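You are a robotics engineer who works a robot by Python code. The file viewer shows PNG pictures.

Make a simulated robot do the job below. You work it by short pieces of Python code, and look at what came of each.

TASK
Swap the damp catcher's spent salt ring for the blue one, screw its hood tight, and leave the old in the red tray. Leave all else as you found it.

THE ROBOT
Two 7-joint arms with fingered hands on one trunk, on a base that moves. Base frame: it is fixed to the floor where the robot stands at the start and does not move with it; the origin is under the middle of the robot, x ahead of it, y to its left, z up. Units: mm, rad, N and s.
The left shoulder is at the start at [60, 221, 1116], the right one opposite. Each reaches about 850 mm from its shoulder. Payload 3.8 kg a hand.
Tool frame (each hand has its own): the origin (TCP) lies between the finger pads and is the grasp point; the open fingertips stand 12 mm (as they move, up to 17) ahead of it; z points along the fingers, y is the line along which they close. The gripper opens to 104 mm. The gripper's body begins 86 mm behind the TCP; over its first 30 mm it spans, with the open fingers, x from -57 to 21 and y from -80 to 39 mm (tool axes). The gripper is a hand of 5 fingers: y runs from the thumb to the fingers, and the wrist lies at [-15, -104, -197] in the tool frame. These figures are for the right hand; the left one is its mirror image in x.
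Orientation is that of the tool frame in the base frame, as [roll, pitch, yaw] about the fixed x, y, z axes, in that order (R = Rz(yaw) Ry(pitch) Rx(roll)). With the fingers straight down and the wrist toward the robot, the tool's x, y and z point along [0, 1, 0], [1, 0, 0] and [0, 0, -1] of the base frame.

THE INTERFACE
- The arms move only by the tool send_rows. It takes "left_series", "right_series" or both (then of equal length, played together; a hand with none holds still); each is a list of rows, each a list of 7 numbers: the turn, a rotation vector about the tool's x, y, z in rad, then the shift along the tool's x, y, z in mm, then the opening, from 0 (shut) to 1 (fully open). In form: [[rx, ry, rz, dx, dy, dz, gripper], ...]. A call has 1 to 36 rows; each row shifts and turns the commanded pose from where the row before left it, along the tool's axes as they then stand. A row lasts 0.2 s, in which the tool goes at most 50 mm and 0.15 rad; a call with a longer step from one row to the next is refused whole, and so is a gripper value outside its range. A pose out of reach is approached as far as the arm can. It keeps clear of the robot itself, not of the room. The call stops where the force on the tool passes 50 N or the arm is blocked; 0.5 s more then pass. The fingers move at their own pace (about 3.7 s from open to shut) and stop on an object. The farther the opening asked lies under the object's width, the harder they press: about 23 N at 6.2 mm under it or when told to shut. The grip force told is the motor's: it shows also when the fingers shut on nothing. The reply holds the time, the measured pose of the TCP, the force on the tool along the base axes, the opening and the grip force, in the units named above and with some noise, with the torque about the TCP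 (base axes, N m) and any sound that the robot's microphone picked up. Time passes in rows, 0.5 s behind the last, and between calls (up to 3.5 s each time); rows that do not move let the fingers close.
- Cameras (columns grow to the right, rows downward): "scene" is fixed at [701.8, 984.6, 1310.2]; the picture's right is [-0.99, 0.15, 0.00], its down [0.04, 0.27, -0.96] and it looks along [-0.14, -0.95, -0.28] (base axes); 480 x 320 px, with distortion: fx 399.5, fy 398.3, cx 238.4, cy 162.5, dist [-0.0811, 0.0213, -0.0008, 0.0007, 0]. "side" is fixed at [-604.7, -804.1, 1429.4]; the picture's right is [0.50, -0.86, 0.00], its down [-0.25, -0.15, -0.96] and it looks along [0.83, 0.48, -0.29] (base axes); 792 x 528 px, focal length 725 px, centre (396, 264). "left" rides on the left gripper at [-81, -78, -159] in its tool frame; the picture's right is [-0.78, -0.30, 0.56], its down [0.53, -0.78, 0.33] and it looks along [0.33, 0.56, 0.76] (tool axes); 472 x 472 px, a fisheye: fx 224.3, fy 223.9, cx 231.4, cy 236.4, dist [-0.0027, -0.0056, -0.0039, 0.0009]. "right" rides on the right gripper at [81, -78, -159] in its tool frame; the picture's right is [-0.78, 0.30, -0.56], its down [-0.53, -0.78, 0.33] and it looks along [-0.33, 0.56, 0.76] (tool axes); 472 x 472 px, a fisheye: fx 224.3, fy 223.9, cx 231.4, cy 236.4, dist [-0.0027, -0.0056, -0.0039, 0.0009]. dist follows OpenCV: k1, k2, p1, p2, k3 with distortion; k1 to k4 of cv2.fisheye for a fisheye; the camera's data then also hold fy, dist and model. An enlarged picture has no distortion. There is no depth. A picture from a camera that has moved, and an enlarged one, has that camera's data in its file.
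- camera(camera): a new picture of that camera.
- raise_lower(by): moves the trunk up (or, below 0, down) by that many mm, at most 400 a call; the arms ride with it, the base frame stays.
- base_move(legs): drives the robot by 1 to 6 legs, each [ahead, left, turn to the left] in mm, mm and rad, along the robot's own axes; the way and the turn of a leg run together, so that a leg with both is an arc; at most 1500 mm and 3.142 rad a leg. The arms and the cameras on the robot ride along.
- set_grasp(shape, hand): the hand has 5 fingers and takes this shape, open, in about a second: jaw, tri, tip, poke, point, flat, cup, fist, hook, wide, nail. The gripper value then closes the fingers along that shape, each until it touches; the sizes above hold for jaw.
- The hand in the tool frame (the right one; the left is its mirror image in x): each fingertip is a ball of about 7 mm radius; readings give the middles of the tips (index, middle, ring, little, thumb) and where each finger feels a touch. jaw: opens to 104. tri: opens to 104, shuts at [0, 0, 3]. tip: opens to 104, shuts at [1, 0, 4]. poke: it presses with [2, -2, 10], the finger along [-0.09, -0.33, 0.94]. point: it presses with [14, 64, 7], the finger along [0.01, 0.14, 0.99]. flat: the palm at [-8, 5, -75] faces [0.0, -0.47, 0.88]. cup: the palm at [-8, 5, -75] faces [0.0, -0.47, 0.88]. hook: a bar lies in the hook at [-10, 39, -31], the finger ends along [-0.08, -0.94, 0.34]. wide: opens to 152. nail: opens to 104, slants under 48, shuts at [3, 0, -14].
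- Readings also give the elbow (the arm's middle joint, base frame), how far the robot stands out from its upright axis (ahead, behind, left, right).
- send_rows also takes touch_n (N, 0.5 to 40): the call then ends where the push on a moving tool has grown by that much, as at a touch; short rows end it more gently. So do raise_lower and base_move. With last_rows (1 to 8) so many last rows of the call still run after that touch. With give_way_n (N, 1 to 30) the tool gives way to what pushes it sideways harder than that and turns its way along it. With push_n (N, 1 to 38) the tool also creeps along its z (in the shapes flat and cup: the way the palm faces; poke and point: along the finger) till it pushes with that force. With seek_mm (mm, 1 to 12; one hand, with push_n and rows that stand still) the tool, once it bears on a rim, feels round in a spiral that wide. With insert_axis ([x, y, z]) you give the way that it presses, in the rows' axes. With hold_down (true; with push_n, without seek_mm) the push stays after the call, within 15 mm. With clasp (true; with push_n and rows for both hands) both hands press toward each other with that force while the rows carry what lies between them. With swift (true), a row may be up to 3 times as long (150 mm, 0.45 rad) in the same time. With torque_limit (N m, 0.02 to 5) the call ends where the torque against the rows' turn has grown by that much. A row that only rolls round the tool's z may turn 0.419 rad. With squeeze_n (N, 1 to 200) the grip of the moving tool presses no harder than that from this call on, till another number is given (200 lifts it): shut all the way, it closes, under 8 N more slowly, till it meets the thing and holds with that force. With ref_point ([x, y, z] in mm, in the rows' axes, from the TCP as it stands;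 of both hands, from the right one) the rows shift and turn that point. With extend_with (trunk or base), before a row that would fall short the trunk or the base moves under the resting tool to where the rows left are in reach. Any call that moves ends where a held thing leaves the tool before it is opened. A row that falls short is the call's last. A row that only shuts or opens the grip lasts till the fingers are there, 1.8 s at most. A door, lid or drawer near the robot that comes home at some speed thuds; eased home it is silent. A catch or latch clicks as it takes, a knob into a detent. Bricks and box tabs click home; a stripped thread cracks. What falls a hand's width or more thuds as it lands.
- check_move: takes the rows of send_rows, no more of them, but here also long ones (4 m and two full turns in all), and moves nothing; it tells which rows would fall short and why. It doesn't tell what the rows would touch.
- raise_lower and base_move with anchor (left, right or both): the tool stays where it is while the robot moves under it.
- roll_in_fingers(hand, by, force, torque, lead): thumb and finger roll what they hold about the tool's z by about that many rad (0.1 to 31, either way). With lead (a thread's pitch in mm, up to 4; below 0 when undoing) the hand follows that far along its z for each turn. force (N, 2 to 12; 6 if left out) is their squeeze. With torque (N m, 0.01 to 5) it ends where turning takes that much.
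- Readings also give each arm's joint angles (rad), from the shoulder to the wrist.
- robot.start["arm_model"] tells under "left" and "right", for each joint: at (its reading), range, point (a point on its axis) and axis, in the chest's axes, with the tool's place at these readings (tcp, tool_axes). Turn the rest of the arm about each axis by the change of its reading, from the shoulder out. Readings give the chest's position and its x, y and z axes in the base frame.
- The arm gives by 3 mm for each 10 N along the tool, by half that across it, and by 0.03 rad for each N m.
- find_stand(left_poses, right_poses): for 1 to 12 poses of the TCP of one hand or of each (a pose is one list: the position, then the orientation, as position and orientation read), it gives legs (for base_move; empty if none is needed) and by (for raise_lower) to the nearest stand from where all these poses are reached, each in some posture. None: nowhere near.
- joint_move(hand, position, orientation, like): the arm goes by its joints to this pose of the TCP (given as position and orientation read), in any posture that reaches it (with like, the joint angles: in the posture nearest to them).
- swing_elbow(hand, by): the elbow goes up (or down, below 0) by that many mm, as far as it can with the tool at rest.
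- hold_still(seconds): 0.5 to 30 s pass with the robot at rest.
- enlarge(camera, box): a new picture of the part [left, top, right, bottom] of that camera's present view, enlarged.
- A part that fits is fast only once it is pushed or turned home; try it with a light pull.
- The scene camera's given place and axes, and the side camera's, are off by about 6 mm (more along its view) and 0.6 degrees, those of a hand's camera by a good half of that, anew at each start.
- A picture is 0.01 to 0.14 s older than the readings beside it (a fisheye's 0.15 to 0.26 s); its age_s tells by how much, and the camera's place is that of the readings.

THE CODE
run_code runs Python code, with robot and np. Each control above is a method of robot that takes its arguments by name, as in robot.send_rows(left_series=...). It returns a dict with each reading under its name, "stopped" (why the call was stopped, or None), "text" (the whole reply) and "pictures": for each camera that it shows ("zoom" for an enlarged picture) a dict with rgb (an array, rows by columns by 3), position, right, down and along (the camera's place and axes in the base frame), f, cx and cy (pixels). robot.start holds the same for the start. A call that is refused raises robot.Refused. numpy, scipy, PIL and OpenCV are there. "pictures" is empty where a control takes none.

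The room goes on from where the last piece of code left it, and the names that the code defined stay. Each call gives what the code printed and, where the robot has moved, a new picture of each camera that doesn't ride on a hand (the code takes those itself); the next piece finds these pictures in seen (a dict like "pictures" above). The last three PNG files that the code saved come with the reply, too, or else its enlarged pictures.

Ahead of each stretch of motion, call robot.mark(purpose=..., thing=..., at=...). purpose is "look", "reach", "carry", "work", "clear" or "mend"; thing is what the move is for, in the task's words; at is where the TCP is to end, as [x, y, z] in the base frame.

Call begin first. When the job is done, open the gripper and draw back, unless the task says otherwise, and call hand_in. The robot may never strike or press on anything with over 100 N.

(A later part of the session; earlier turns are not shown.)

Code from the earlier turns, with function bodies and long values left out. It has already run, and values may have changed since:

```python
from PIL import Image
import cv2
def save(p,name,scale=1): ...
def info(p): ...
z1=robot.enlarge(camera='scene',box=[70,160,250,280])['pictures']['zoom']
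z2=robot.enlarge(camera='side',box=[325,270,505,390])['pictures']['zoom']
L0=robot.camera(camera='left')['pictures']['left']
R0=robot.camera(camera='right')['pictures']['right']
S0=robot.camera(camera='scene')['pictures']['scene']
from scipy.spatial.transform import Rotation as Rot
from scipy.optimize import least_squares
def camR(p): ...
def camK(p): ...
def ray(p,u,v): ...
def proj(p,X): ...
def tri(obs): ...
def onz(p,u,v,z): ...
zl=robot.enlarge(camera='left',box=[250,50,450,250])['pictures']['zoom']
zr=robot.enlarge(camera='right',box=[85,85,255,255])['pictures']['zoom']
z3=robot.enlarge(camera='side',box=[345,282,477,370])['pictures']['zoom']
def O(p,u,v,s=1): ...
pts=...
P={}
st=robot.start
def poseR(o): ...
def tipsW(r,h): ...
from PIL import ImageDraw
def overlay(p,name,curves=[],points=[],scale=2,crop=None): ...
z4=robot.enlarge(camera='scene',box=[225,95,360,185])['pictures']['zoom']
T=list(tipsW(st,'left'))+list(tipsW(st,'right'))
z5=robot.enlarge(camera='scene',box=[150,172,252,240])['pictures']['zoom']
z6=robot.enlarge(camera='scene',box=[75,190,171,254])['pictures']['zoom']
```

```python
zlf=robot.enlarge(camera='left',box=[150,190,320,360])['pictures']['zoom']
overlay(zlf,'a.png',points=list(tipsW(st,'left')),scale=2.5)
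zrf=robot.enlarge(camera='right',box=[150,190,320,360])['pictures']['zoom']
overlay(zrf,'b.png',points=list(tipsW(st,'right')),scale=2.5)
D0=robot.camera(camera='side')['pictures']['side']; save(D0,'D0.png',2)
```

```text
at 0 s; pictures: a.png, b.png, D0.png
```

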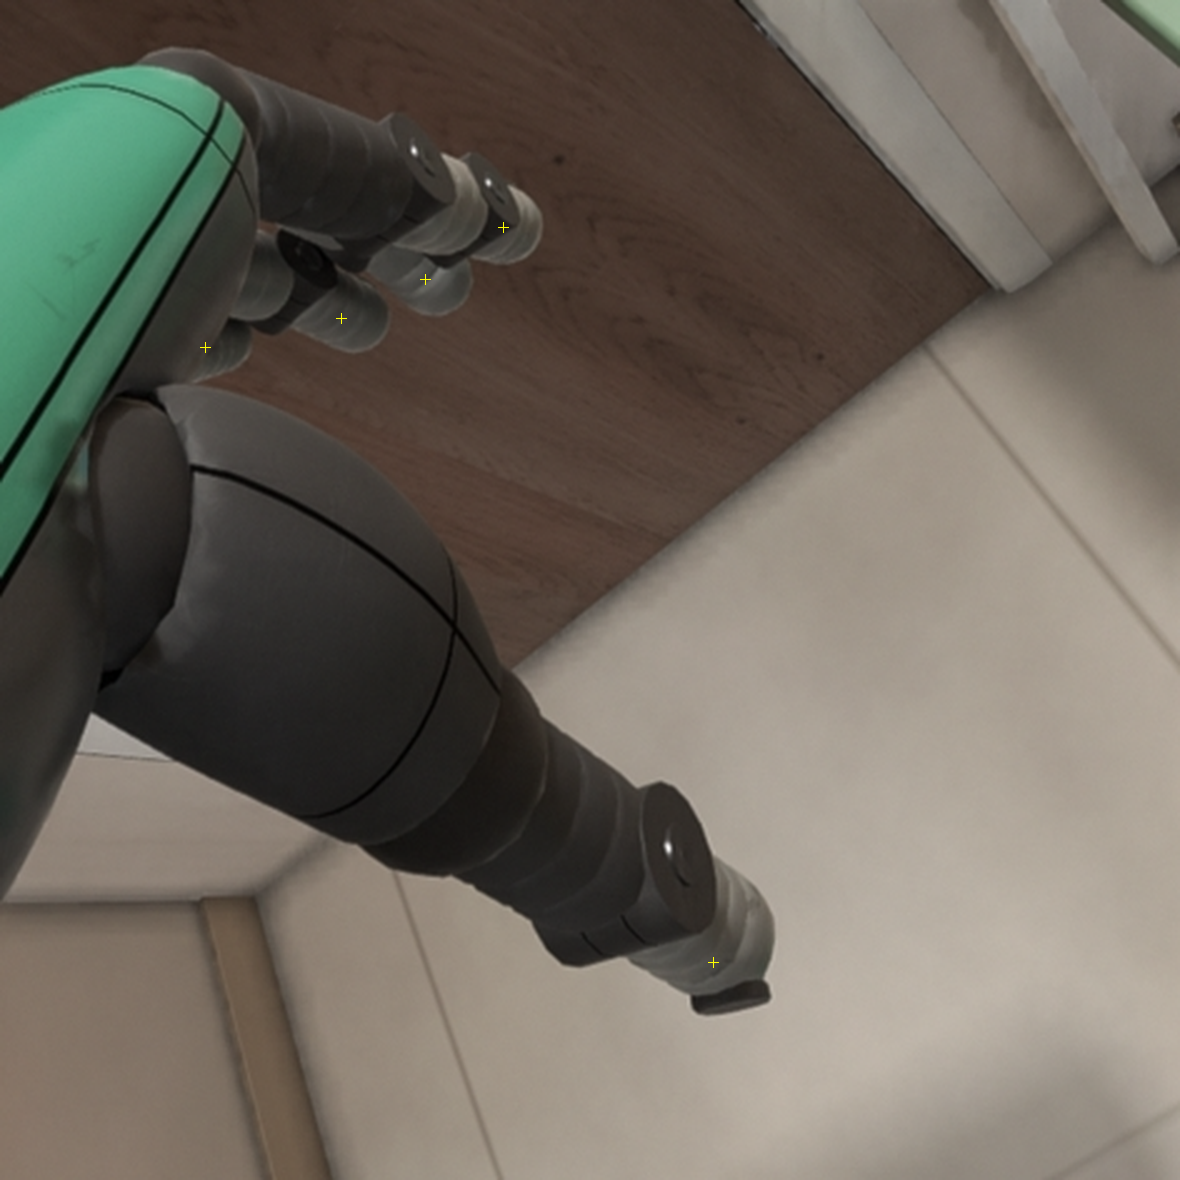

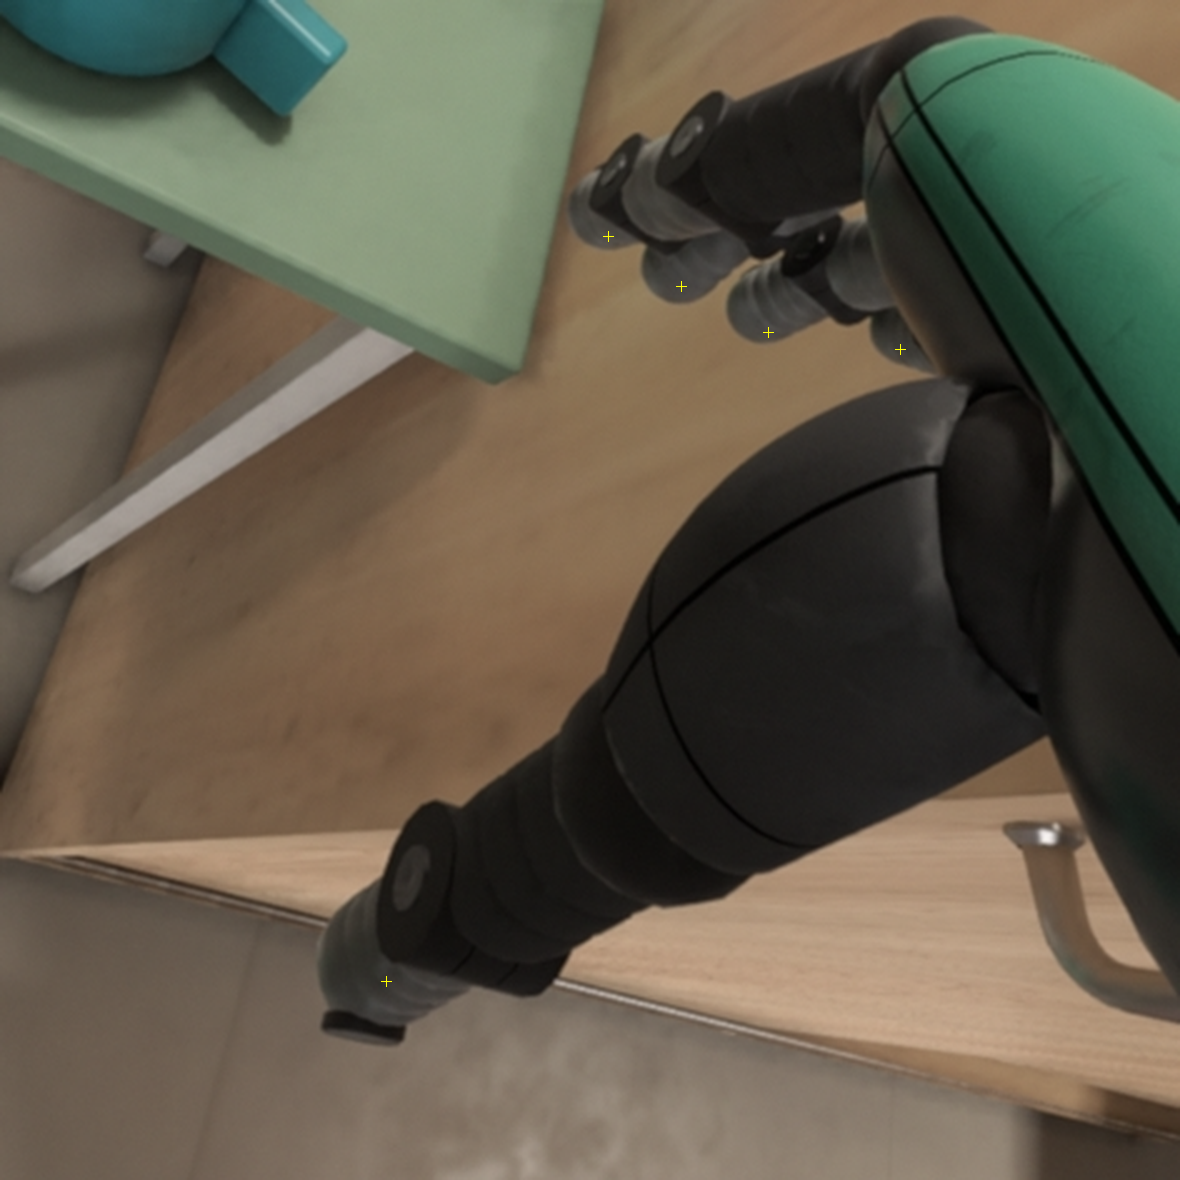

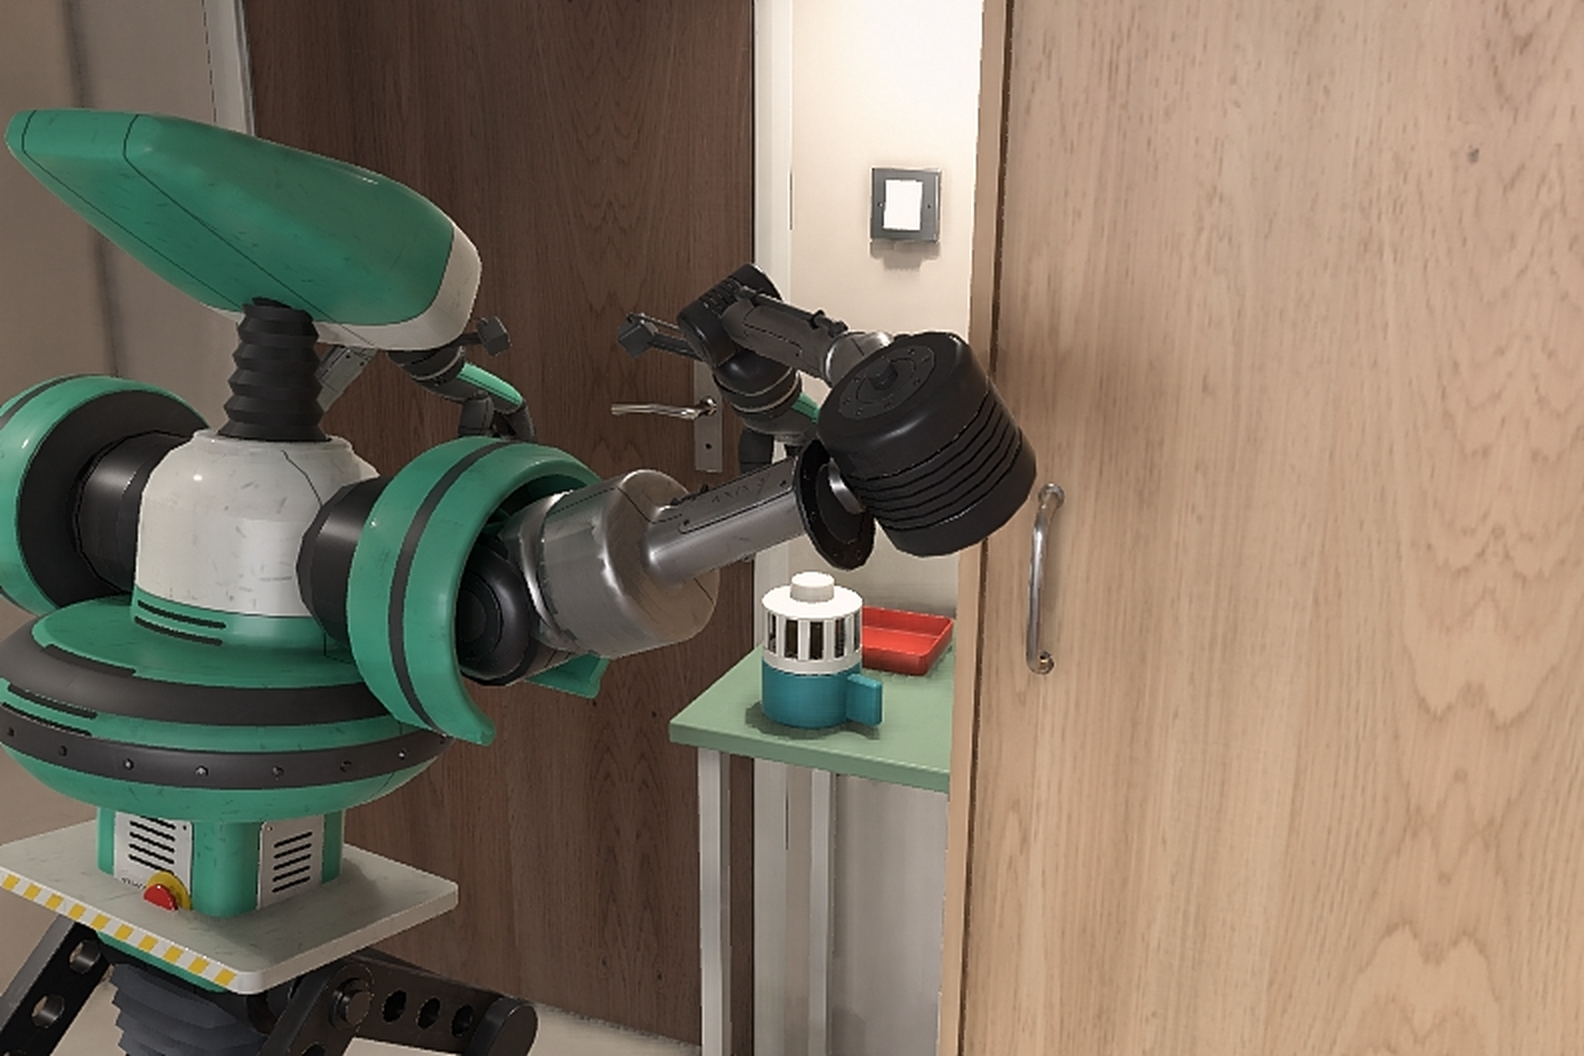

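```python
for p,n in [(z1,'scene'),(z4,'scene'),(z5,'scene'),(z6,'scene'),(S0,'scene'),(z2,'side'),(z3,'side'),(D0,'side'),(zl,'left'),(zlf,'left'),(L0,'left'),(zr,'right'),(zrf,'right'),(R0,'right')]: p['name']=n
CN=['scene','side','left','right']
CORR={n:np.zeros(6) for n in CN}
def fix(p,corr=None):
    c=(corr or CORR)[p['name']]; q=dict(p); R=camR(p)
    q['position']=np.array(p['position'])+R.T@c[3:]
    R2=Rot.from_rotvec(c[:3]).as_matrix()@R
    q['right'],q['down'],q['along']=R2; return q
TL=tipsW(st,'left');TR=tipsW(st,'right')
gcp=[(TL[4],O(z4,888,802,3)),(TL[3],O(z4,388,793,3)),(TL[2],O(z4,357,863,3)),(TR[0],O(z4,357,311,3)),
(TL[0],O(zlf,504,226,2.5)),(TL[1],O(zlf,434,278,2.5)),(TL[2],O(zlf,351,316,2.5)),(TL[4],O(zlf,720,940,2.5)),
(TR[0],O(zrf,609,210,2.5)),(TR[1],O(zrf,680,266,2.5)),(TR[2],O(zrf,764,306,2.5)),(TR[4],O(zrf,373,965,2.5))]
free={
'knobtop':[O(z5,661,122,3),O(z3,552,70,1.5),O(zl,361,596,2),O(zr,626,462,2)],
'blue':[O(z6,1038,207,3),O(zl,373,531,2),O(zr,823,577,2)],
'handle_end_top':[O(z3,848,541,1.5),O(zl,490,619,2),O(zr,688,697,2)],
'tray_farleft':[O(z6,508,703,3),O(zl,157,657,2),O(zr,608,316,2)],
'tray_farright':[O(z6,520,417,3),O(zl,242,571,2),O(zr,771,433,2),O(z3,1178,248,1.5)],
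'tray_nearright':[O(z6,1142,340,3),O(zr,737,539,2),O(z3,1060,406,1.5)],
'tray_nearleft':[O(z6,1207,610,3),O(zl,218,697,2)],
'wardfloor':[O(R0,290,638,2),O(L0,868,528,2)],
}
tabobs=[pts['tab_nearleft'],pts['tab_farleft'],[O(z6,155,345,3),O(zl,289,493,2),O(zr,899,493,2)],pts['tab_nearright']+[O(zrf,521,369,2.5)]]
fk=list(free)
def tabc(t):
    c=np.array(t[:3]); a=np.array([np.cos(t[3]),np.sin(t[3]),0]); b=np.array([a[1],-a[0],0])
    return [c,c+a*t[4],c+a*t[4]+b*t[5],c+b*t[5]]
def rres(X,ob,corr):
    o,d=ray(fix(ob[0],corr),ob[1],ob[2]); v=X-o; return v-d*(v@d)
def res(x):
    corr={n:x[6*i:6*i+6] for i,n in enumerate(CN)}; r=[]
    for n in CN:
        s=[.008,.008,.008,4,4,8] if n in('scene','side') else [.005,.005,.005,2.5,2.5,3.5]
        r+=list(corr[n]/s)
    for X,ob in gcp: r+=list(rres(X,ob,corr)/1.0)
    for X,obs in zip(tabc(x[24:30]),tabobs):
        for ob in obs: r+=list(rres(X,ob,corr)/1.2)
    for i,k in enumerate(fk):
        for ob in free[k]: r+=list(rres(x[30+3*i:33+3*i],ob,corr)/(6 if k=='wardfloor' else .7 if k in('knobtop','blue') else 1.5))
    r.append(x[-1]/5)
    return np.array(r)
x0=np.r_[np.zeros(24),554,19,790,.14,420,340,np.concatenate([tri(free[k])[0] for k in fk])]
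sol=least_squares(res,x0,x_scale='jac'); x=sol.x
CORR={n:x[6*i:6*i+6] for i,n in enumerate(CN)}
print(sol.cost,len(sol.fun)); print(CORR); print(x[24:30]); print(tabc(x[24:30]))
for i,k in enumerate(fk): P[k]=x[30+3*i:33+3*i]; print(k,P[k])
TAB=x[24:30].copy()
print('ward edge',tri([O(fix(S0),775,500,3),O(fix(D0),962,560,2)]))
for a,b in [(O(fix(S0),775,500,3),O(fix(D0),962,560,2))]:
    o1,d1=ray(*a);o2,d2=ray(*b); t=np.linalg.solve(np.c_[d1[:2],-d2[:2]],(o2-o1)[:2]); print(o1+t[0]*d1,o2+t[1]*d2)
print('doorhandle tip',tri([O(fix(S0),160,682,3),O(fix(D0),613,410,2),O(fix(L0),267,316,2)]))
print('switch',tri([O(fix(S0),153,155,3),O(fix(D0),904,205,2)]))
```

```text
24.84967423276882 172
{'scene': array([ 0.011,  0.003, -0.002,  2.548,  4.986,  4.017]), 'side': array([ 0.004, -0.001,  0.006, -0.216,  0.934,  1.819]), 'left': array([-0.001,  0.   , -0.003, -0.74 ,  0.389, -6.268]), 'right': array([ 0.003,  0.003, -0.001,  1.312,  3.209,  2.811])}
[557.054  17.999 777.003   0.144 421.083 346.308]
[array([557.054,  17.999, 777.003]), array([973.775,  78.455, 777.003]), array([1023.496, -264.265,  777.003]), array([ 606.775, -324.722,  777.003])]
knobtop [659.633 -96.244 927.186]
blue [ 826.942 -229.088  812.004]
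handle_end_top [ 644.59  -185.253  833.148]
tray_farleft [903.248 -13.576 807.082]
tray_farright [ 922.935 -144.025  807.219]
tray_nearright [ 801.957 -164.621  807.878]
tray_nearleft [779.576 -28.717 809.117]
wardfloor [ 430.726 -366.126   -0.446]
ward edge (array([ 479.208, -301.264,  967.627]), [76.1, 76.1])
[ 427.353 -364.43   876.304] [ 427.353 -364.43  1060.862]
doorhandle tip (array([ 916.092,  352.436, 1013.18 ]), [1.6, 3.7, 2.1])
switch (array([ 995.495,  -28.303, 1290.564]), [1.1, 1.1])
at 0 s; pictures: none, as the robot has not moved
```

```python
def circ(c,z,r,n=72):
    t=np.linspace(0,2*np.pi,n); return np.c_[c[0]+r*np.cos(t),c[1]+r*np.sin(t),np.full(n,z)]
C=P['knobtop'][:2].copy()
def fitcirc(obs,c=None,z0=850,r0=50,c0=None):
    def f(x):
        cc=c if c is not None else x[2:4]
        return [np.linalg.norm(onz(fix(p),u,v,x[0])[:2]-cc)-x[1] for p,u,v in obs]
    s=least_squares(f,[z0,r0] if c is not None else [z0,r0,*(C if c0 is None else c0)]); return s.x,np.round(s.fun,1)
print('tank bottom',fitcirc([O(z3,325,662,1.5),O(z3,400,717,1.5),O(z3,545,741,1.5),O(z3,700,716,1.5),O(z5,436,820,3),O(z5,540,876,3),O(z5,680,888,3),O(z5,840,856,3),O(z5,936,785,3),O(zr,545,710,2),O(zr,470,676,2),O(zr,440,615,2)],z0=780))
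print('hood bottom',fitcirc([O(z3,327,420,1.5),O(z3,400,475,1.5),O(z3,550,498,1.5),O(z3,700,475,1.5),O(z3,769,425,1.5),O(z5,420,540,3),O(z5,520,603,3),O(z5,670,617,3),O(z5,840,584,3),O(z5,930,518,3)],z0=840))
print('band top',fitcirc([O(z3,328,365,1.5),O(z3,410,416,1.5),O(z3,560,436,1.5),O(z3,700,414,1.5),O(z3,769,368,1.5),O(z5,417,470,3),O(z5,520,533,3),O(z5,670,545,3),O(z5,830,517,3)],z0=850))
print('roof bottom',fitcirc([O(z3,340,205,1.5),O(z3,410,240,1.5),O(z3,560,258,1.5),O(z3,700,240,1.5),O(z3,760,210,1.5),O(z5,440,306,3),O(z5,540,334,3),O(z5,690,338,3),O(z5,820,315,3),O(z5,900,277,3)],z0=900))
print('knob bottom',fitcirc([O(z3,450,148,1.5),O(z3,500,172,1.5),O(z3,555,177,1.5),O(z3,620,168,1.5),O(z3,651,147,1.5),O(z5,548,212,3),O(z5,590,237,3),O(z5,665,243,3),O(z5,740,229,3),O(z5,780,203,3)],z0=905,r0=25))
print('knob top',fitcirc([O(z3,457,72,1.5),O(z3,500,44,1.5),O(z3,555,39,1.5),O(z3,610,46,1.5),O(z3,647,74,1.5),O(z3,555,106,1.5),O(z5,551,128,3),O(z5,665,84,3),O(z5,770,118,3),O(z5,665,162,3)],z0=925,r0=25))
print('blue top',fitcirc([O(z6,901,222,3),O(z6,1060,155,3),O(z6,1173,195,3),O(z6,1020,262,3),O(z6,950,175,3),O(z6,1130,240,3),O(zr,808,543,2),O(zr,856,592,2),O(zr,832,613,2),O(zr,789,565,2)],z0=810,r0=28,c0=P['blue'][:2]))
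print('blue hole',np.linalg.norm(onz(fix(z6),1000/3,210/3,812)-onz(fix(z6),1076/3,204/3,812)))
print('handle',[onz(fix(z3),u/1.5,v/1.5,834) for u,v in [(708,508),(745,493),(833,547),(868,533)]])
print('handle r',[onz(fix(zr),u/2,v/2,834) for u,v in [(636,657),(647,645),(683,702),(693,690)]])
print('handle bottom',tri([O(fix(z3),833,731,1.5),O(fix(zr),652,737,2)]))
```

```text
tank bottom (array([781.442,  53.521, 659.429, -98.058]), array([ 1.7,  1.7,  1.3, -0.2,  1. , -0.2, -1.1, -1.6, -0.2, -2.3, -0.2,  0.1]))
hood bottom (array([841.856,  53.048, 659.504, -97.086]), array([ 0.3,  0.8,  0.8, -0.6, -0.5,  0.6,  0.2, -0.2, -1.2, -0.2]))
band top (array([857.436,  53.31 , 659.281, -97.085]), array([ 0.3,  0.4,  0.8, -0.5, -0.6,  0.5,  0.5, -0.4, -1.1]))
roof bottom (array([900.713,  52.895, 659.674, -97.495]), array([ 0.8,  1.2,  0.5, -0.2, -0.8,  1. ,  0.1, -0.7, -1. , -0.9]))
knob bottom (array([909.948,  23.744, 659.235, -97.746]), array([ 1.3,  1.1,  0.7, -0.3, -0.9,  0.8,  0.3, -0.6, -1.7, -0.9]))
knob top (array([927.361,  23.142, 659.272, -97.72 ]), array([-0.1,  0.2,  0.3, -0.4, -1.6,  1.3,  0. ,  1.6, -1.8,  0.5]))
blue top (array([ 811.186,   29.557,  826.706, -229.958]), array([-0.5,  0.7, -0.6,  0.7,  0.7,  0.7, -0.5, -0.6, -0.3, -0.4]))
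blue hole 16.19829941159425
handle [array([ 642.751, -148.94 ,  834.   ]), array([ 655.138, -152.131,  834.   ]), array([ 637.365, -184.306,  834.   ]), array([ 648.786, -187.52 ,  834.   ])]
handle r [array([ 645.243, -150.335,  834.   ]), array([ 657.074, -151.77 ,  834.   ]), array([ 638.485, -184.935,  834.   ]), array([ 649.975, -186.418,  834.   ])]
handle bottom (array([ 639.081, -184.98 ,  787.61 ]), [0.4, 0.4])
at 0 s; pictures: none, as the robot has not moved
```

```python
C=np.array([659.4,-97.5]); ZT=779.
AM=robot.start['arm_model']
def rotax(a,t):
    a=np.array(a,float);a/=np.linalg.norm(a);K=np.array([[0,-a[2],a[1]],[a[2],0,-a[0]],[-a[1],a[0],0]]);return np.eye(3)+np.sin(t)*K+(1-np.cos(t))*K@K
def fk(h,q,chest):
    m=AM[h];R=np.eye(3);t=np.zeros(3);pts_=[];axs=[]
    for i in range(7):
        p=np.array(m['point'][i]);a=np.array(m['axis'][i])
        pts_.append(R@p+t);axs.append(R@a)
        Ri=rotax(a,q[i]-m['at'][i]); t=t+R@(p-Ri@p); R=R@Ri
    cp,cR=chest
    Rt=np.array(m['tool_axes']).T
    return cp+cR@(R@np.array(m['tcp'])+t), cR@R@Rt, np.array(pts_)@cR.T+cp, np.array(axs)@cR.T
def chest_of(r): return np.array(r['chest position']),np.array(r['chest axes']).T
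for h in('left','right'):
    p,R,J,A=fk(h,st[h+'_joint angles'],chest_of(st)); print(p,st[h+'_position']);print(R);print(J); print((J-p)@R, A[6]@R)
# base outline
for u,v in [(25,596),(75,608),(185,688),(212,735),(190,790),(130,835)]:
    print('baseR',[onz(fix(R0),u/2,v/2,z)[:2] for z in (150,220,300)])
for u,v in [(900,638),(850,652),(745,720),(708,770),(720,825),(765,860)]:
    print('baseL',[onz(fix(L0),u/2,v/2,z)[:2] for z in (150,220,300)])
r=robot.check_move(right_series=[[0,0,0,30,240,250,1]]); print(r)
```

```text
[ 482.282  176.897 1036.174] [481.8, 176.9, 1036.6]
[[-0.     1.    -0.   ]
 [ 1.     0.    -0.001]
 [-0.001 -0.    -1.   ]]
[[  61.116  152.7   1115.318]
 [  61.116  221.7   1115.318]
 [ 116.38   276.781 1075.394]
 [ 267.488  394.828  998.667]
 [ 321.876  336.226 1072.858]
 [ 377.886  192.029 1233.512]
 [ 410.957  191.999 1189.506]]
[[ -24.159 -421.208  -78.917]
 [  44.841 -421.193  -78.964]
 [  99.939 -365.898  -39.105]
 [ 218.008 -214.727   37.467]
 [ 159.339 -160.389  -36.711]
 [  15.01  -104.49  -197.295]
 [  15.006  -71.398 -153.306]] [-0.    -0.602 -0.799]
[ 403.799 -211.843 1066.787] [402.7, -213.0, 1068.2]
[[-0.001  1.    -0.002]
 [ 1.     0.001 -0.   ]
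 [-0.    -0.002 -1.   ]]
[[  61.116 -151.5   1115.318]
 [  61.116 -220.5   1115.318]
 [  63.525 -301.294 1149.038]
 [  94.705 -483.577 1241.   ]
 [ 173.556 -410.744 1260.286]
 [ 299.701 -226.802 1264.191]
 [ 332.724 -226.851 1220.234]]
[[  60.595 -342.703  -48.012]
 [  -8.405 -342.754  -47.991]
 [ -89.208 -340.457  -81.689]
 [-271.538 -309.558 -173.64 ]
 [-198.771 -230.685 -193.071]
 [ -14.928 -104.415 -197.229]
 [ -14.992  -71.324 -153.326]] [-0.     0.602  0.799]
baseR [array([163.184, 261.299]), array([173.748, 235.41 ]), array([185.821, 205.824])]
baseR [array([218.414, 135.132]), array([225.378, 117.467]), array([233.337,  97.279])]
baseR [array([ 200.018, -170.77 ]), array([ 208.181, -168.495]), array([ 217.51 , -165.896])]
baseR [array([ 127.043, -267.351]), array([ 139.962, -258.782]), array([ 154.727, -248.988])]
baseR [array([ -28.046, -265.703]), array([  -5.017, -257.241]), array([  21.301, -247.569])]
baseR [array([-223.833, -168.673]), array([-188.043, -166.535]), array([-147.14 , -164.092])]
baseL [array([ 162.353, -249.067]), array([ 178.096, -226.233]), array([ 196.089, -200.137])]
baseL [array([ 212.362, -126.107]), array([ 224.772, -111.469]), array([238.954, -94.74 ])]
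baseL [array([207.313, 147.084]), array([220.06 , 143.513]), array([234.627, 139.43 ])]
baseL [array([135.308, 263.403]), array([152.854, 252.078]), array([172.906, 239.135])]
baseL [array([-13.885, 281.454]), array([ 13.606, 268.925]), array([ 45.024, 254.607])]
baseL [array([-164.285,  210.577]), array([-126.769,  202.773]), array([-83.894, 193.854])]
{'stopped': None, 'text': 'every row is in reach\nright fingertips at the last pose, as now bent (base frame): [[701.0, -177.0, 815.0], [702.0, -194.0, 814.0], [702.0, -211.0, 818.0], [700.0, -226.0, 837.0], [584.0, -183.0, 816.0]]', 'every row is in reach': '', 'right fingertips at the last pose, as now bent (base frame)': [[701.0, -177.0, 815.0], [702.0, -194.0, 814.0], [702.0, -211.0, 818.0], [700.0, -226.0, 837.0], [584.0, -183.0, 816.0]], 'pictures': {}}
at 0 s; pictures: scene, side
```

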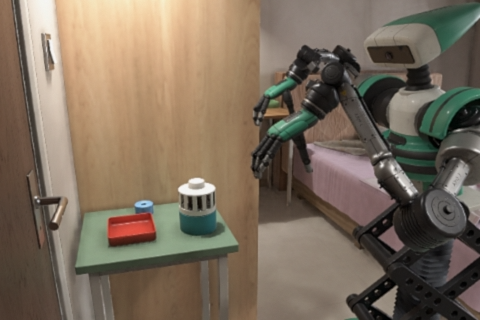

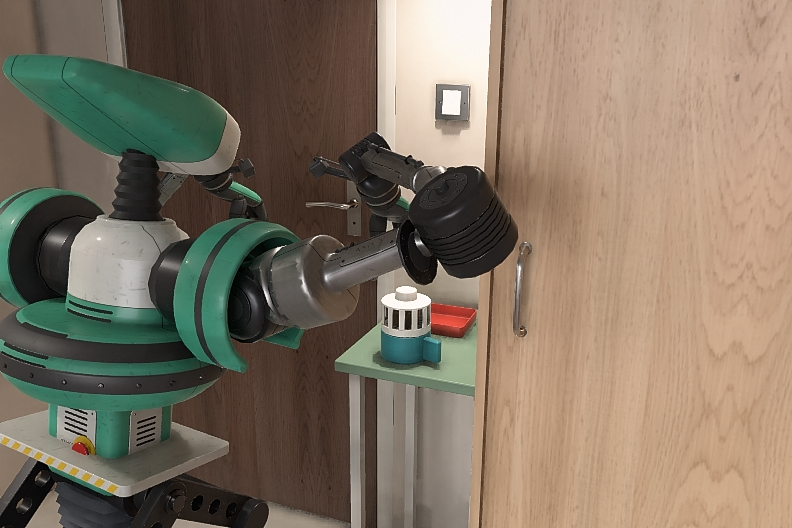

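```python
def Rz(a): return rotax([0,0,1],a)
RD=np.array([[0,1,0],[1,0,0],[0,0,-1.]]).T
def Rdown(psi_deg,ty=0,tx=0): return Rz(np.radians(psi_deg))@RD@rotax([0,1,0],np.radians(ty))@rotax([1,0,0],np.radians(tx))
ch0=chest_of(st)
def chest_at(bx,by,th,dz=0): return Rz(th)@ch0[0]+np.array([bx,by,dz]),Rz(th)@ch0[1]
def ik(h,p,R,q0,chest,it=60,center=0.0):
    rg=np.array(AM[h]['range']);q=np.array(q0,float);mid=rg.mean(1);half=(rg[:,1]-rg[:,0])/2
    for k in range(it):
        pp,RR,J,A=fk(h,q,chest)
        e=np.r_[(p-pp)/300,Rot.from_matrix(R@RR.T).as_rotvec()]
        if np.linalg.norm(e)<1e-4 and (center==0 or k>it-10): break
        Jm=np.r_[np.cross(A,pp-J).T/300,A.T]
        w=np.ones(7)
        for _ in range(2):
            Jw=Jm*w; Ji=Jw.T@np.linalg.inv(Jw@Jw.T+1e-4*np.eye(6)); dq=Ji@e
            if center and k<it-10:
                g=-((q-mid)/half)**3; dq+=center*(np.eye(7)-Ji@Jw)@(g*w)
            bad=((q<=rg[:,0]+1e-6)&(dq<0))|((q>=rg[:,1]-1e-6)&(dq>0))
            if not bad.any(): break
            w[bad]=0
        n=np.abs(dq).max()
        if n>.3: dq*=.3/n
        q=np.clip(q+dq,rg[:,0],rg[:,1])
    pp,RR,J,A=fk(h,q,chest)
    err=np.linalg.norm(p-pp)+300*np.linalg.norm(Rot.from_matrix(R@RR.T).as_rotvec())
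    return q,err,J
WA=np.array([np.cos(.144),np.sin(.144)]);WB=np.array([-WA[1],WA[0]]);W0=np.array([428,-365.])
def dward(X):
    X=np.atleast_2d(X)[:,:2]-W0; a=X@WA;b=X@WB
    return np.where((a>0)&(b<0),-np.minimum(a,-b),np.hypot(np.maximum(-a,0),np.maximum(b,0)))
def armclear(J):
    s=np.linspace(0,1,12)[:,None]
    return min(dward(J[3]).min()-80,dward(J[3]*(1-s)+J[5]*s).min()-45)
HA=np.radians(-100); hd=np.array([np.cos(HA),np.sin(HA)])
pH=np.r_[C+73*hd,814]; RH=Rdown(-10,ty=15); print(RH[:,2])
for b in [(150,100,0,0),(200,120,-.2,0),(220,150,-.35,0),(250,200,-.5,0),(200,120,-.2,100),(250,200,-.5,100),(300,280,-.7,50)]:
    ch=chest_at(*b); print('BASE',b)
    for nm,p,R in [('handle',pH,RH),('old',np.r_[C,872],Rdown(0)),('tray',np.array([845,-88,803.]),Rdown(0)),('blue',np.array([827,-229,798.]),Rdown(-10))]:
        q,e,J=ik('right',p,R,st['right_joint angles'],ch,center=.3); print(' ',nm,round(e,1),q,J[3],round(armclear(J)))
    q=st['left_joint angles'];out=[]
    for psi in range(0,-230,-20):
        q,e,J=ik('left',np.r_[C,920],Rdown(psi),q,ch,center=.3); out.append((psi,int(e)))
    print('  left',out)
```

```text
[ 0.045  0.255 -0.966]
BASE (150, 100, 0, 0)
  handle 0.0 [-0.622  1.948  0.328  2.127  0.759 -0.555  1.617] [ 314.051 -388.43  1176.567] 7
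  old 0.0 [-0.67   2.246  0.607  2.156  1.006 -0.822  1.461] [ 373.734 -337.939 1226.709] -19
  tray 30.1 [-1.152  2.566  0.849  1.358  1.267 -0.581  1.087] [ 465.265 -260.899 1158.061] 18
  blue 0.0 [-1.098  2.458  0.661  1.269  1.43  -0.497  0.996] [ 445.364 -290.933 1162.349] -9
  left [(0, 0), (-20, 0), (-40, 0), (-60, 0), (-80, 0), (-100, 0), (-120, 0), (-140, 40), (-160, 88), (-180, 127), (-200, 162), (-220, 130)]
BASE (200, 120, -0.2, 0)
  handle 0.0 [-0.779  2.118  0.491  2.131  0.747 -0.501  1.642] [ 313.932 -375.052 1188.631] 14
  old 0.0 [-0.762  2.375  0.738  2.175  1.002 -0.797  1.449] [ 368.552 -331.177 1230.161] -12
  tray 75.4 [-1.152  2.566  0.945  1.551  1.122 -0.589  1.13 ] [ 437.967 -294.97  1160.442] -12
  blue 6.9 [-1.152  2.566  0.793  1.314  1.356 -0.526  0.985] [ 436.792 -297.211 1156.725] -14
  left [(0, 0), (-20, 0), (-40, 0), (-60, 0), (-80, 0), (-100, 0), (-120, 0), (-140, 0), (-160, 0), (-180, 121), (-200, 125), (-220, 51)]
BASE (220, 150, -0.35, 0)
  handle 0.0 [-0.864  2.25   0.584  2.04   0.86  -0.41   1.517] [ 298.15  -344.135 1193.219] 36
  old 0.0 [-0.819  2.458  0.806  2.113  1.047 -0.729  1.339] [ 343.775 -308.578 1228.672] 21
  tray 117.4 [-1.152  2.566  0.986  1.623  1.103 -0.543  1.063] [ 393.597 -295.372 1161.502] -2
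  blue 53.6 [-1.152  2.566  0.864  1.393  1.305 -0.498  0.932] [ 392.552 -296.918 1158.427] -3
  left [(0, 0), (-20, 0), (-40, 0), (-60, 0), (-80, 0), (-100, 0), (-120, 0), (-140, 0), (-160, 0), (-180, 0), (-200, 6), (-220, 21)]
BASE (250, 200, -0.5, 0)
  handle 0.0 [-0.892  2.345  0.601  1.93   1.14  -0.283  1.189] [ 280.087 -292.159 1197.963] 68
  old 0.0 [-0.838  2.484  0.819  2.061  1.124 -0.631  1.152] [ 312.031 -268.914 1227.308] 71
  tray 141.2 [-1.152  2.566  1.006  1.662  1.136 -0.487  0.94 ] [ 355.264 -266.102 1162.025] 43
  blue 89.5 [-1.152  2.566  0.901  1.427  1.346 -0.446  0.791] [ 354.244 -267.261 1159.324] 42
  left [(0, 0), (-20, 0), (-40, 0), (-60, 0), (-80, 0), (-100, 0), (-120, 0), (-140, 0), (-160, 0), (-180, 0), (-200, 0), (-220, 10)]
BASE (200, 120, -0.2, 100)
  handle 0.0 [-1.152  2.218  0.583  1.954  0.267 -0.458  2.048] [ 357.553 -364.49  1236.776] -10
  old 0.0 [-1.044  2.447  0.711  2.069  0.647 -0.762  1.686] [ 407.364 -322.528 1275.563] -33
  tray 132.8 [-1.152  2.566  0.748  1.605  0.837 -0.428  1.458] [ 436.358 -297.937 1255.701] -15
  blue 73.8 [-1.152  2.566  0.579  1.423  0.944 -0.339  1.479] [ 434.406 -300.881 1252.217] -17
  left [(0, 0), (-20, 0), (-40, 0), (-60, 0), (-80, 0), (-100, 0), (-120, 0), (-140, 0), (-160, 0), (-180, 67), (-200, 115), (-220, 152)]
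BASE (250, 200, -0.5, 100)
  handle 0.0 [-1.152  2.476  0.569  1.758  0.277 -0.195  2.019] [ 326.888 -284.318 1248.656] 49
  old 0.0 [-1.092  2.553  0.778  1.958  0.735 -0.582  1.416] [ 347.081 -269.383 1270.839] 45
  tray 190.9 [-1.152  2.566  0.829  1.7    0.842 -0.353  1.244] [ 353.398 -268.106 1257.581] 42
  blue 144.9 [-1.152  2.566  0.714  1.5    0.988 -0.288  1.194] [ 351.799 -269.547 1254.967] 42
  left [(0, 0), (-20, 0), (-40, 0), (-60, 0), (-80, 0), (-100, 0), (-120, 0), (-140, 0), (-160, 0), (-180, 0), (-200, 1), (-220, 52)]
BASE (300, 280, -0.7, 50)
  handle 0.0 [-1.031  2.566  0.533  1.644 -0.414  0.102  2.685] [ 298.235 -198.205 1231.507] 88
  old 0.0 [-0.971  2.541  0.786  1.911  1.159 -0.435  0.895] [ 292.299 -195.016 1249.99 ] 138
  tray 186.8 [-1.152  2.566  0.931  1.7    1.12  -0.337  0.825] [ 309.721 -198.381 1210.091] 124
  blue 159.8 [-1.152  2.566  0.841  1.476  1.361 -0.289  0.657] [ 308.511 -199.207 1207.862] 78
  left [(0, 0), (-20, 0), (-40, 0), (-60, 0), (-80, 0), (-100, 0), (-120, 0), (-140, 0), (-160, 0), (-180, 0), (-200, 0), (-220, 22)]
at 0 s; pictures: none, as the robot has not moved
```

```python
rng=np.random.default_rng(0)
def sols(h,p,R,ch,n=60):
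    rg=np.array(AM[h]['range']);out=[]
    for i in range(n):
        q,e,J=ik(h,p,R,rng.uniform(rg[:,0],rg[:,1]),ch,it=50)
        if e<.5: out.append((q,J))
    out.sort(key=lambda s:s[1][3][2]); return out
ch=chest_at(220,130,-.25)
for nm,p,R in [('handle',pH,RH),('old',np.r_[C,872],Rdown(0)),('tray',np.array([845,-88,803.]),Rdown(0)),('blue',np.array([827,-229,798.]),Rdown(-10))]:
    print(nm)
    S=sols('right',p,R,ch,70)
    for q,J in S[::max(1,len(S)//14)]: print('  ',np.round(q,2),np.round(J[3]),round(armclear(J)))
print('start')
S=sols('right',np.array(st['right_position']),Rdown(0),ch0,80)
for q,J in S[::max(1,len(S)//14)]: print('  ',np.round(q,2),np.round(J[3]),round(armclear(J)))
```

```text
handle
   [ 0.24  0.12  0.07  2.15  0.39 -1.56  0.1 ] [ 261. -145.  828.] 88
   [ 0.23  0.33 -0.02  2.15 -2.63  1.48 -2.86] [ 245. -201.  841.] 88
   [ 0.23  0.36 -0.04  2.15  0.52 -1.47  0.3 ] [ 243. -208.  844.] 88
   [ 0.24  0.43 -0.07  2.15 -2.58  1.43 -2.79] [ 239. -226.  851.] 88
   [ 0.49  1.05 -0.54  2.15  0.8  -1.06  0.83] [ 235. -355.  973.] 46
   [ 0.59  1.11 -0.66  2.15 -2.32  1.01 -2.25] [ 239. -365.  992.] 41
   [ 1.24  1.27 -1.39  2.15  0.86 -0.82  1.1 ] [ 258. -386. 1065.] 27
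   [-1.15  1.93  0.94  2.15  0.84 -0.65  1.32] [ 282. -386. 1129.] 20
   [ 2.24  1.11 -2.49  2.15  0.8  -0.56  1.47] [ 297. -379. 1163.] 19
   [ 2.25  1.1  -2.51  2.15  0.8  -0.55  1.49] [ 298. -378. 1166.] 19
   [ 2.27  1.09 -2.53  2.15  0.79 -0.54  1.5 ] [ 300. -377. 1169.] 19
   [ 2.28  1.08 -2.55  2.15  0.79 -0.53  1.52] [ 301. -376. 1172.] 18
   [-0.81  2.1   0.53  2.15 -2.38  0.5  -1.57] [ 307. -372. 1182.] 18
   [-0.68  2.25  0.35  2.15 -2.52  0.4  -1.3 ] [ 328. -353. 1220.] 21
   [-0.62  2.39  0.24  2.15 -2.73  0.34 -0.97] [ 348. -330. 1248.] 8
   [-0.58  2.57  0.14  2.15  0.04 -0.3   2.66] [ 370. -297. 1276.] 9
   [-0.58  2.57  0.14  2.15  0.04 -0.3   2.67] [ 370. -297. 1276.] 9
old
   [ 0.37 -0.27 -0.12  2.21 -0.15 -1.78 -0.24] [324. -40. 846.] 187
   [ 0.36 -0.34 -0.1   2.21 -0.2  -1.77 -0.3 ] [326. -22. 851.] 187
   [ 0.58  0.46 -0.45  2.21  0.42 -1.69  0.45] [ 321. -245.  879.] 81
   [ 0.71  0.65 -0.61  2.21 -2.58  1.59 -2.51] [ 324. -294.  920.] 46
   [ 0.76  0.7  -0.66  2.21 -2.55  1.56 -2.47] [ 325. -304.  931.] 39
   [ 0.76  0.71 -0.67  2.21  0.6  -1.55  0.68] [ 326. -306.  933.] 38
   [ 0.85  0.78 -0.77  2.21  0.65 -1.5   0.75] [ 328. -322.  955.] 29
   [ 1.05  0.89 -0.99  2.21 -2.4   1.4  -2.27] [ 333. -345.  998.] 17
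   [ 1.74  0.99 -1.72  2.21 -2.24  1.13 -2.  ] [ 348. -365. 1111.] 0
   [-1.15  2.19  1.17  2.21 -2.2   1.02 -1.91] [ 353. -360. 1150.] -5
   [-1.13  2.2   1.14  2.21 -2.2   1.01 -1.9 ] [ 354. -359. 1154.] -6
   [ 2.09  0.92 -2.08  2.21  0.95 -0.97  1.28] [ 356. -356. 1168.] -8
   [ 2.23  0.86 -2.23  2.21 -2.17  0.89 -1.8 ] [ 360. -346. 1196.] -10
   [ 2.35  0.79 -2.36  2.21  0.99 -0.82  1.41] [ 365. -334. 1222.] -9
   [ 2.4   0.75 -2.42  2.21 -2.15  0.77 -1.69] [ 367. -326. 1235.] -7
   [-0.66  2.47  0.64  2.21  0.99 -0.7   1.52] [ 371. -310. 1257.] -1
   [-0.63  2.5   0.6   2.21  0.99 -0.67  1.55] [ 372. -303. 1265.] 3
   [ 2.53  0.62 -2.57  2.21 -2.15  0.65 -1.56] [ 373. -297. 1272.] 7
tray
   [ 0.82 -0.17 -0.17  1.31 -0.02 -1.32 -0.03] [426. -95. 902.] 169
   [ 0.81 -0.17 -0.17  1.31 -0.02 -1.32 -0.03] [426. -95. 902.] 169
   [ 0.8  -0.35  0.04  1.31 -0.2  -1.3  -0.19] [428. -50. 910.] 169
   [ 0.94  0.16 -0.59  1.31 -2.8   1.27 -2.85] [ 430. -181.  923.] 102
   [ 0.98  0.21 -0.68  1.31 -2.73  1.24 -2.79] [ 432. -196.  932.] 86
   [ 0.99  0.22 -0.69  1.31 -2.72  1.24 -2.78] [ 432. -197.  933.] 85
   [ 1.04  0.27 -0.79  1.31 -2.65  1.21 -2.72] [ 435. -212.  945.] 70
   [ 1.32  0.43 -1.26  1.31 -2.36  1.05 -2.48] [ 449. -255. 1008.] 26
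   [ 1.36  0.44 -1.33  1.31  0.82 -1.02  0.69] [ 451. -258. 1018.] 22
   [ 1.49  0.46 -1.52  1.31 -2.21  0.94 -2.37] [ 457. -264. 1047.] 15
   [ 1.5   0.46 -1.54  1.31  0.93 -0.93  0.78] [ 458. -264. 1049.] 15
   [ 1.57  0.46 -1.64  1.31 -2.15  0.89 -2.32] [ 461. -265. 1065.] 14
   [ 1.81  0.4  -2.02  1.31 -1.95  0.71 -2.19] [ 474. -254. 1121.] 23
   [ 1.95  0.32 -2.25  1.31  1.33 -0.58  1.02] [ 481. -236. 1154.] 40
   [ 2.01  0.27 -2.36  1.31  1.4  -0.51  1.05] [ 485. -224. 1169.] 52
   [ 2.1   0.16 -2.55  1.31 -1.58  0.39 -2.07] [ 490. -197. 1192.] 77
   [ 2.11  0.15 -2.56  1.31  1.58 -0.37  1.08] [ 491. -194. 1194.] 80
   [ 2.11  0.15 -2.57  1.31  1.58 -0.37  1.08] [ 491. -194. 1195.] 80
blue
   [ 0.82 -0.05  0.05  1.32  0.   -1.32 -0.11] [ 419. -137.  899.] 51
   [ 0.82 -0.09  0.11  1.32 -0.05 -1.31 -0.16] [ 423. -126.  900.] 51
   [ 0.84  0.2  -0.24  1.32  0.25 -1.29  0.11] [ 406. -198.  906.] 51
   [ 0.85  0.23 -0.28  1.32  0.29 -1.28  0.14] [ 404. -206.  909.] 51
   [ 0.87 -0.28  0.35  1.32 -0.25 -1.29 -0.34] [438. -80. 914.] 51
   [ 0.88 -0.31  0.39  1.32  2.86  1.28  2.77] [440. -72. 918.] 51
   [ 0.88 -0.31  0.39  1.32  2.86  1.28  2.77] [440. -72. 918.] 51
   [ 0.88 -0.33  0.41  1.32 -0.3  -1.28 -0.38] [442. -69. 920.] 51
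   [ 0.97  0.47 -0.64  1.32  0.55 -1.18  0.37] [ 398. -263.  945.] 26
   [ 0.99  0.48 -0.67  1.32  0.56 -1.17  0.39] [ 398. -266.  948.] 23
   [ 1.13  0.6  -0.95  1.32  0.72 -1.08  0.52] [ 400. -293.  982.] -3
   [ 1.27  0.66 -1.18  1.32  0.83 -1.    0.62] [ 403. -308. 1012.] -17
   [ 1.31  0.68 -1.25  1.32 -2.27  0.98 -2.5 ] [ 404. -311. 1021.] -21
   [ 1.32  0.68 -1.26  1.32  0.87 -0.98  0.65] [ 404. -311. 1021.] -21
   [ 1.32  0.68 -1.27  1.32  0.87 -0.97  0.65] [ 405. -311. 1023.] -21
   [ 1.36  0.69 -1.33  1.32 -2.24  0.95 -2.47] [ 406. -313. 1030.] -24
   [ 1.38  0.69 -1.36  1.32 -2.23  0.94 -2.46] [ 407. -314. 1034.] -25
   [ 1.39  0.69 -1.37  1.32  0.92 -0.93  0.69] [ 407. -315. 1036.] -25
   [ 1.89  0.61 -2.17  1.32 -1.87  0.61 -2.22] [ 433. -304. 1134.] -21
   [ 2.03  0.5  -2.44  1.32  1.42 -0.47  0.99] [ 447. -283. 1168.] -1
   [ 2.04  0.49 -2.46  1.32  1.44 -0.46  0.99] [ 448. -280. 1171.] 1
   [ 2.06  0.47 -2.51  1.32 -1.67  0.43 -2.14] [ 451. -276. 1176.] 5
   [ 2.09  0.43 -2.56  1.32  1.51 -0.39  1.  ] [ 454. -269. 1183.] 11
   [ 2.09  0.43 -2.56  1.32 -1.63  0.39 -2.14] [ 454. -269. 1183.] 11
   [ 2.09  0.43 -2.57  1.32 -1.63  0.39 -2.14] [ 454. -268. 1183.] 12
start
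   [ 1.16  0.98 -0.34  2.4   1.21 -2.01  0.95] [ 218. -458. 1043.] 123
   [ 1.24  1.09 -0.44  2.4   1.28 -1.91  0.99] [ 203. -473. 1067.] 126
   [ 1.28  1.12 -0.49  2.4   1.31 -1.87  1.  ] [ 197. -478. 1076.] 127
   [ 1.42  1.21 -0.64  2.4  -1.78  1.78 -2.12] [ 182. -487. 1099.] 129
   [-1.15  1.81  1.9   2.4   1.46 -1.6   1.05] [ 151. -498. 1148.] 135
   [ 2.45  1.35 -1.71  2.4   1.51 -1.5   1.06] [ 135. -499. 1173.] 137
   [ 2.54  1.34 -1.81  2.4  -1.62  1.48 -2.08] [ 132. -498. 1177.] 137
   [ 2.73  1.33 -2.01  2.4  -1.59  1.44 -2.08] [ 125. -497. 1189.] 139
   [ 2.96  1.29 -2.25  2.4  -1.56  1.38 -2.08] [ 114. -495. 1206.] 140
   [-0.15  1.86  0.87  2.4   1.59 -1.37  1.06] [ 113. -494. 1208.] 140
   [ 0.05  1.93  0.65  2.4  -1.51  1.28 -2.08] [  99. -488. 1230.] 141
   [ 0.24  2.06  0.44  2.4   1.71 -1.15  1.04] [  78. -473. 1264.] 144
   [ 0.33  2.16  0.34  2.4  -1.37  1.04 -2.12] [  63. -458. 1288.] 144
   [ 0.42  2.38  0.21  2.4   1.93 -0.85  0.95] [  37. -418. 1332.] 144
   [ 0.46  2.57  0.13  2.4  -1.05  0.69 -2.29] [  20. -376. 1361.] 144
at 0 s; pictures: none, as the robot has not moved
```

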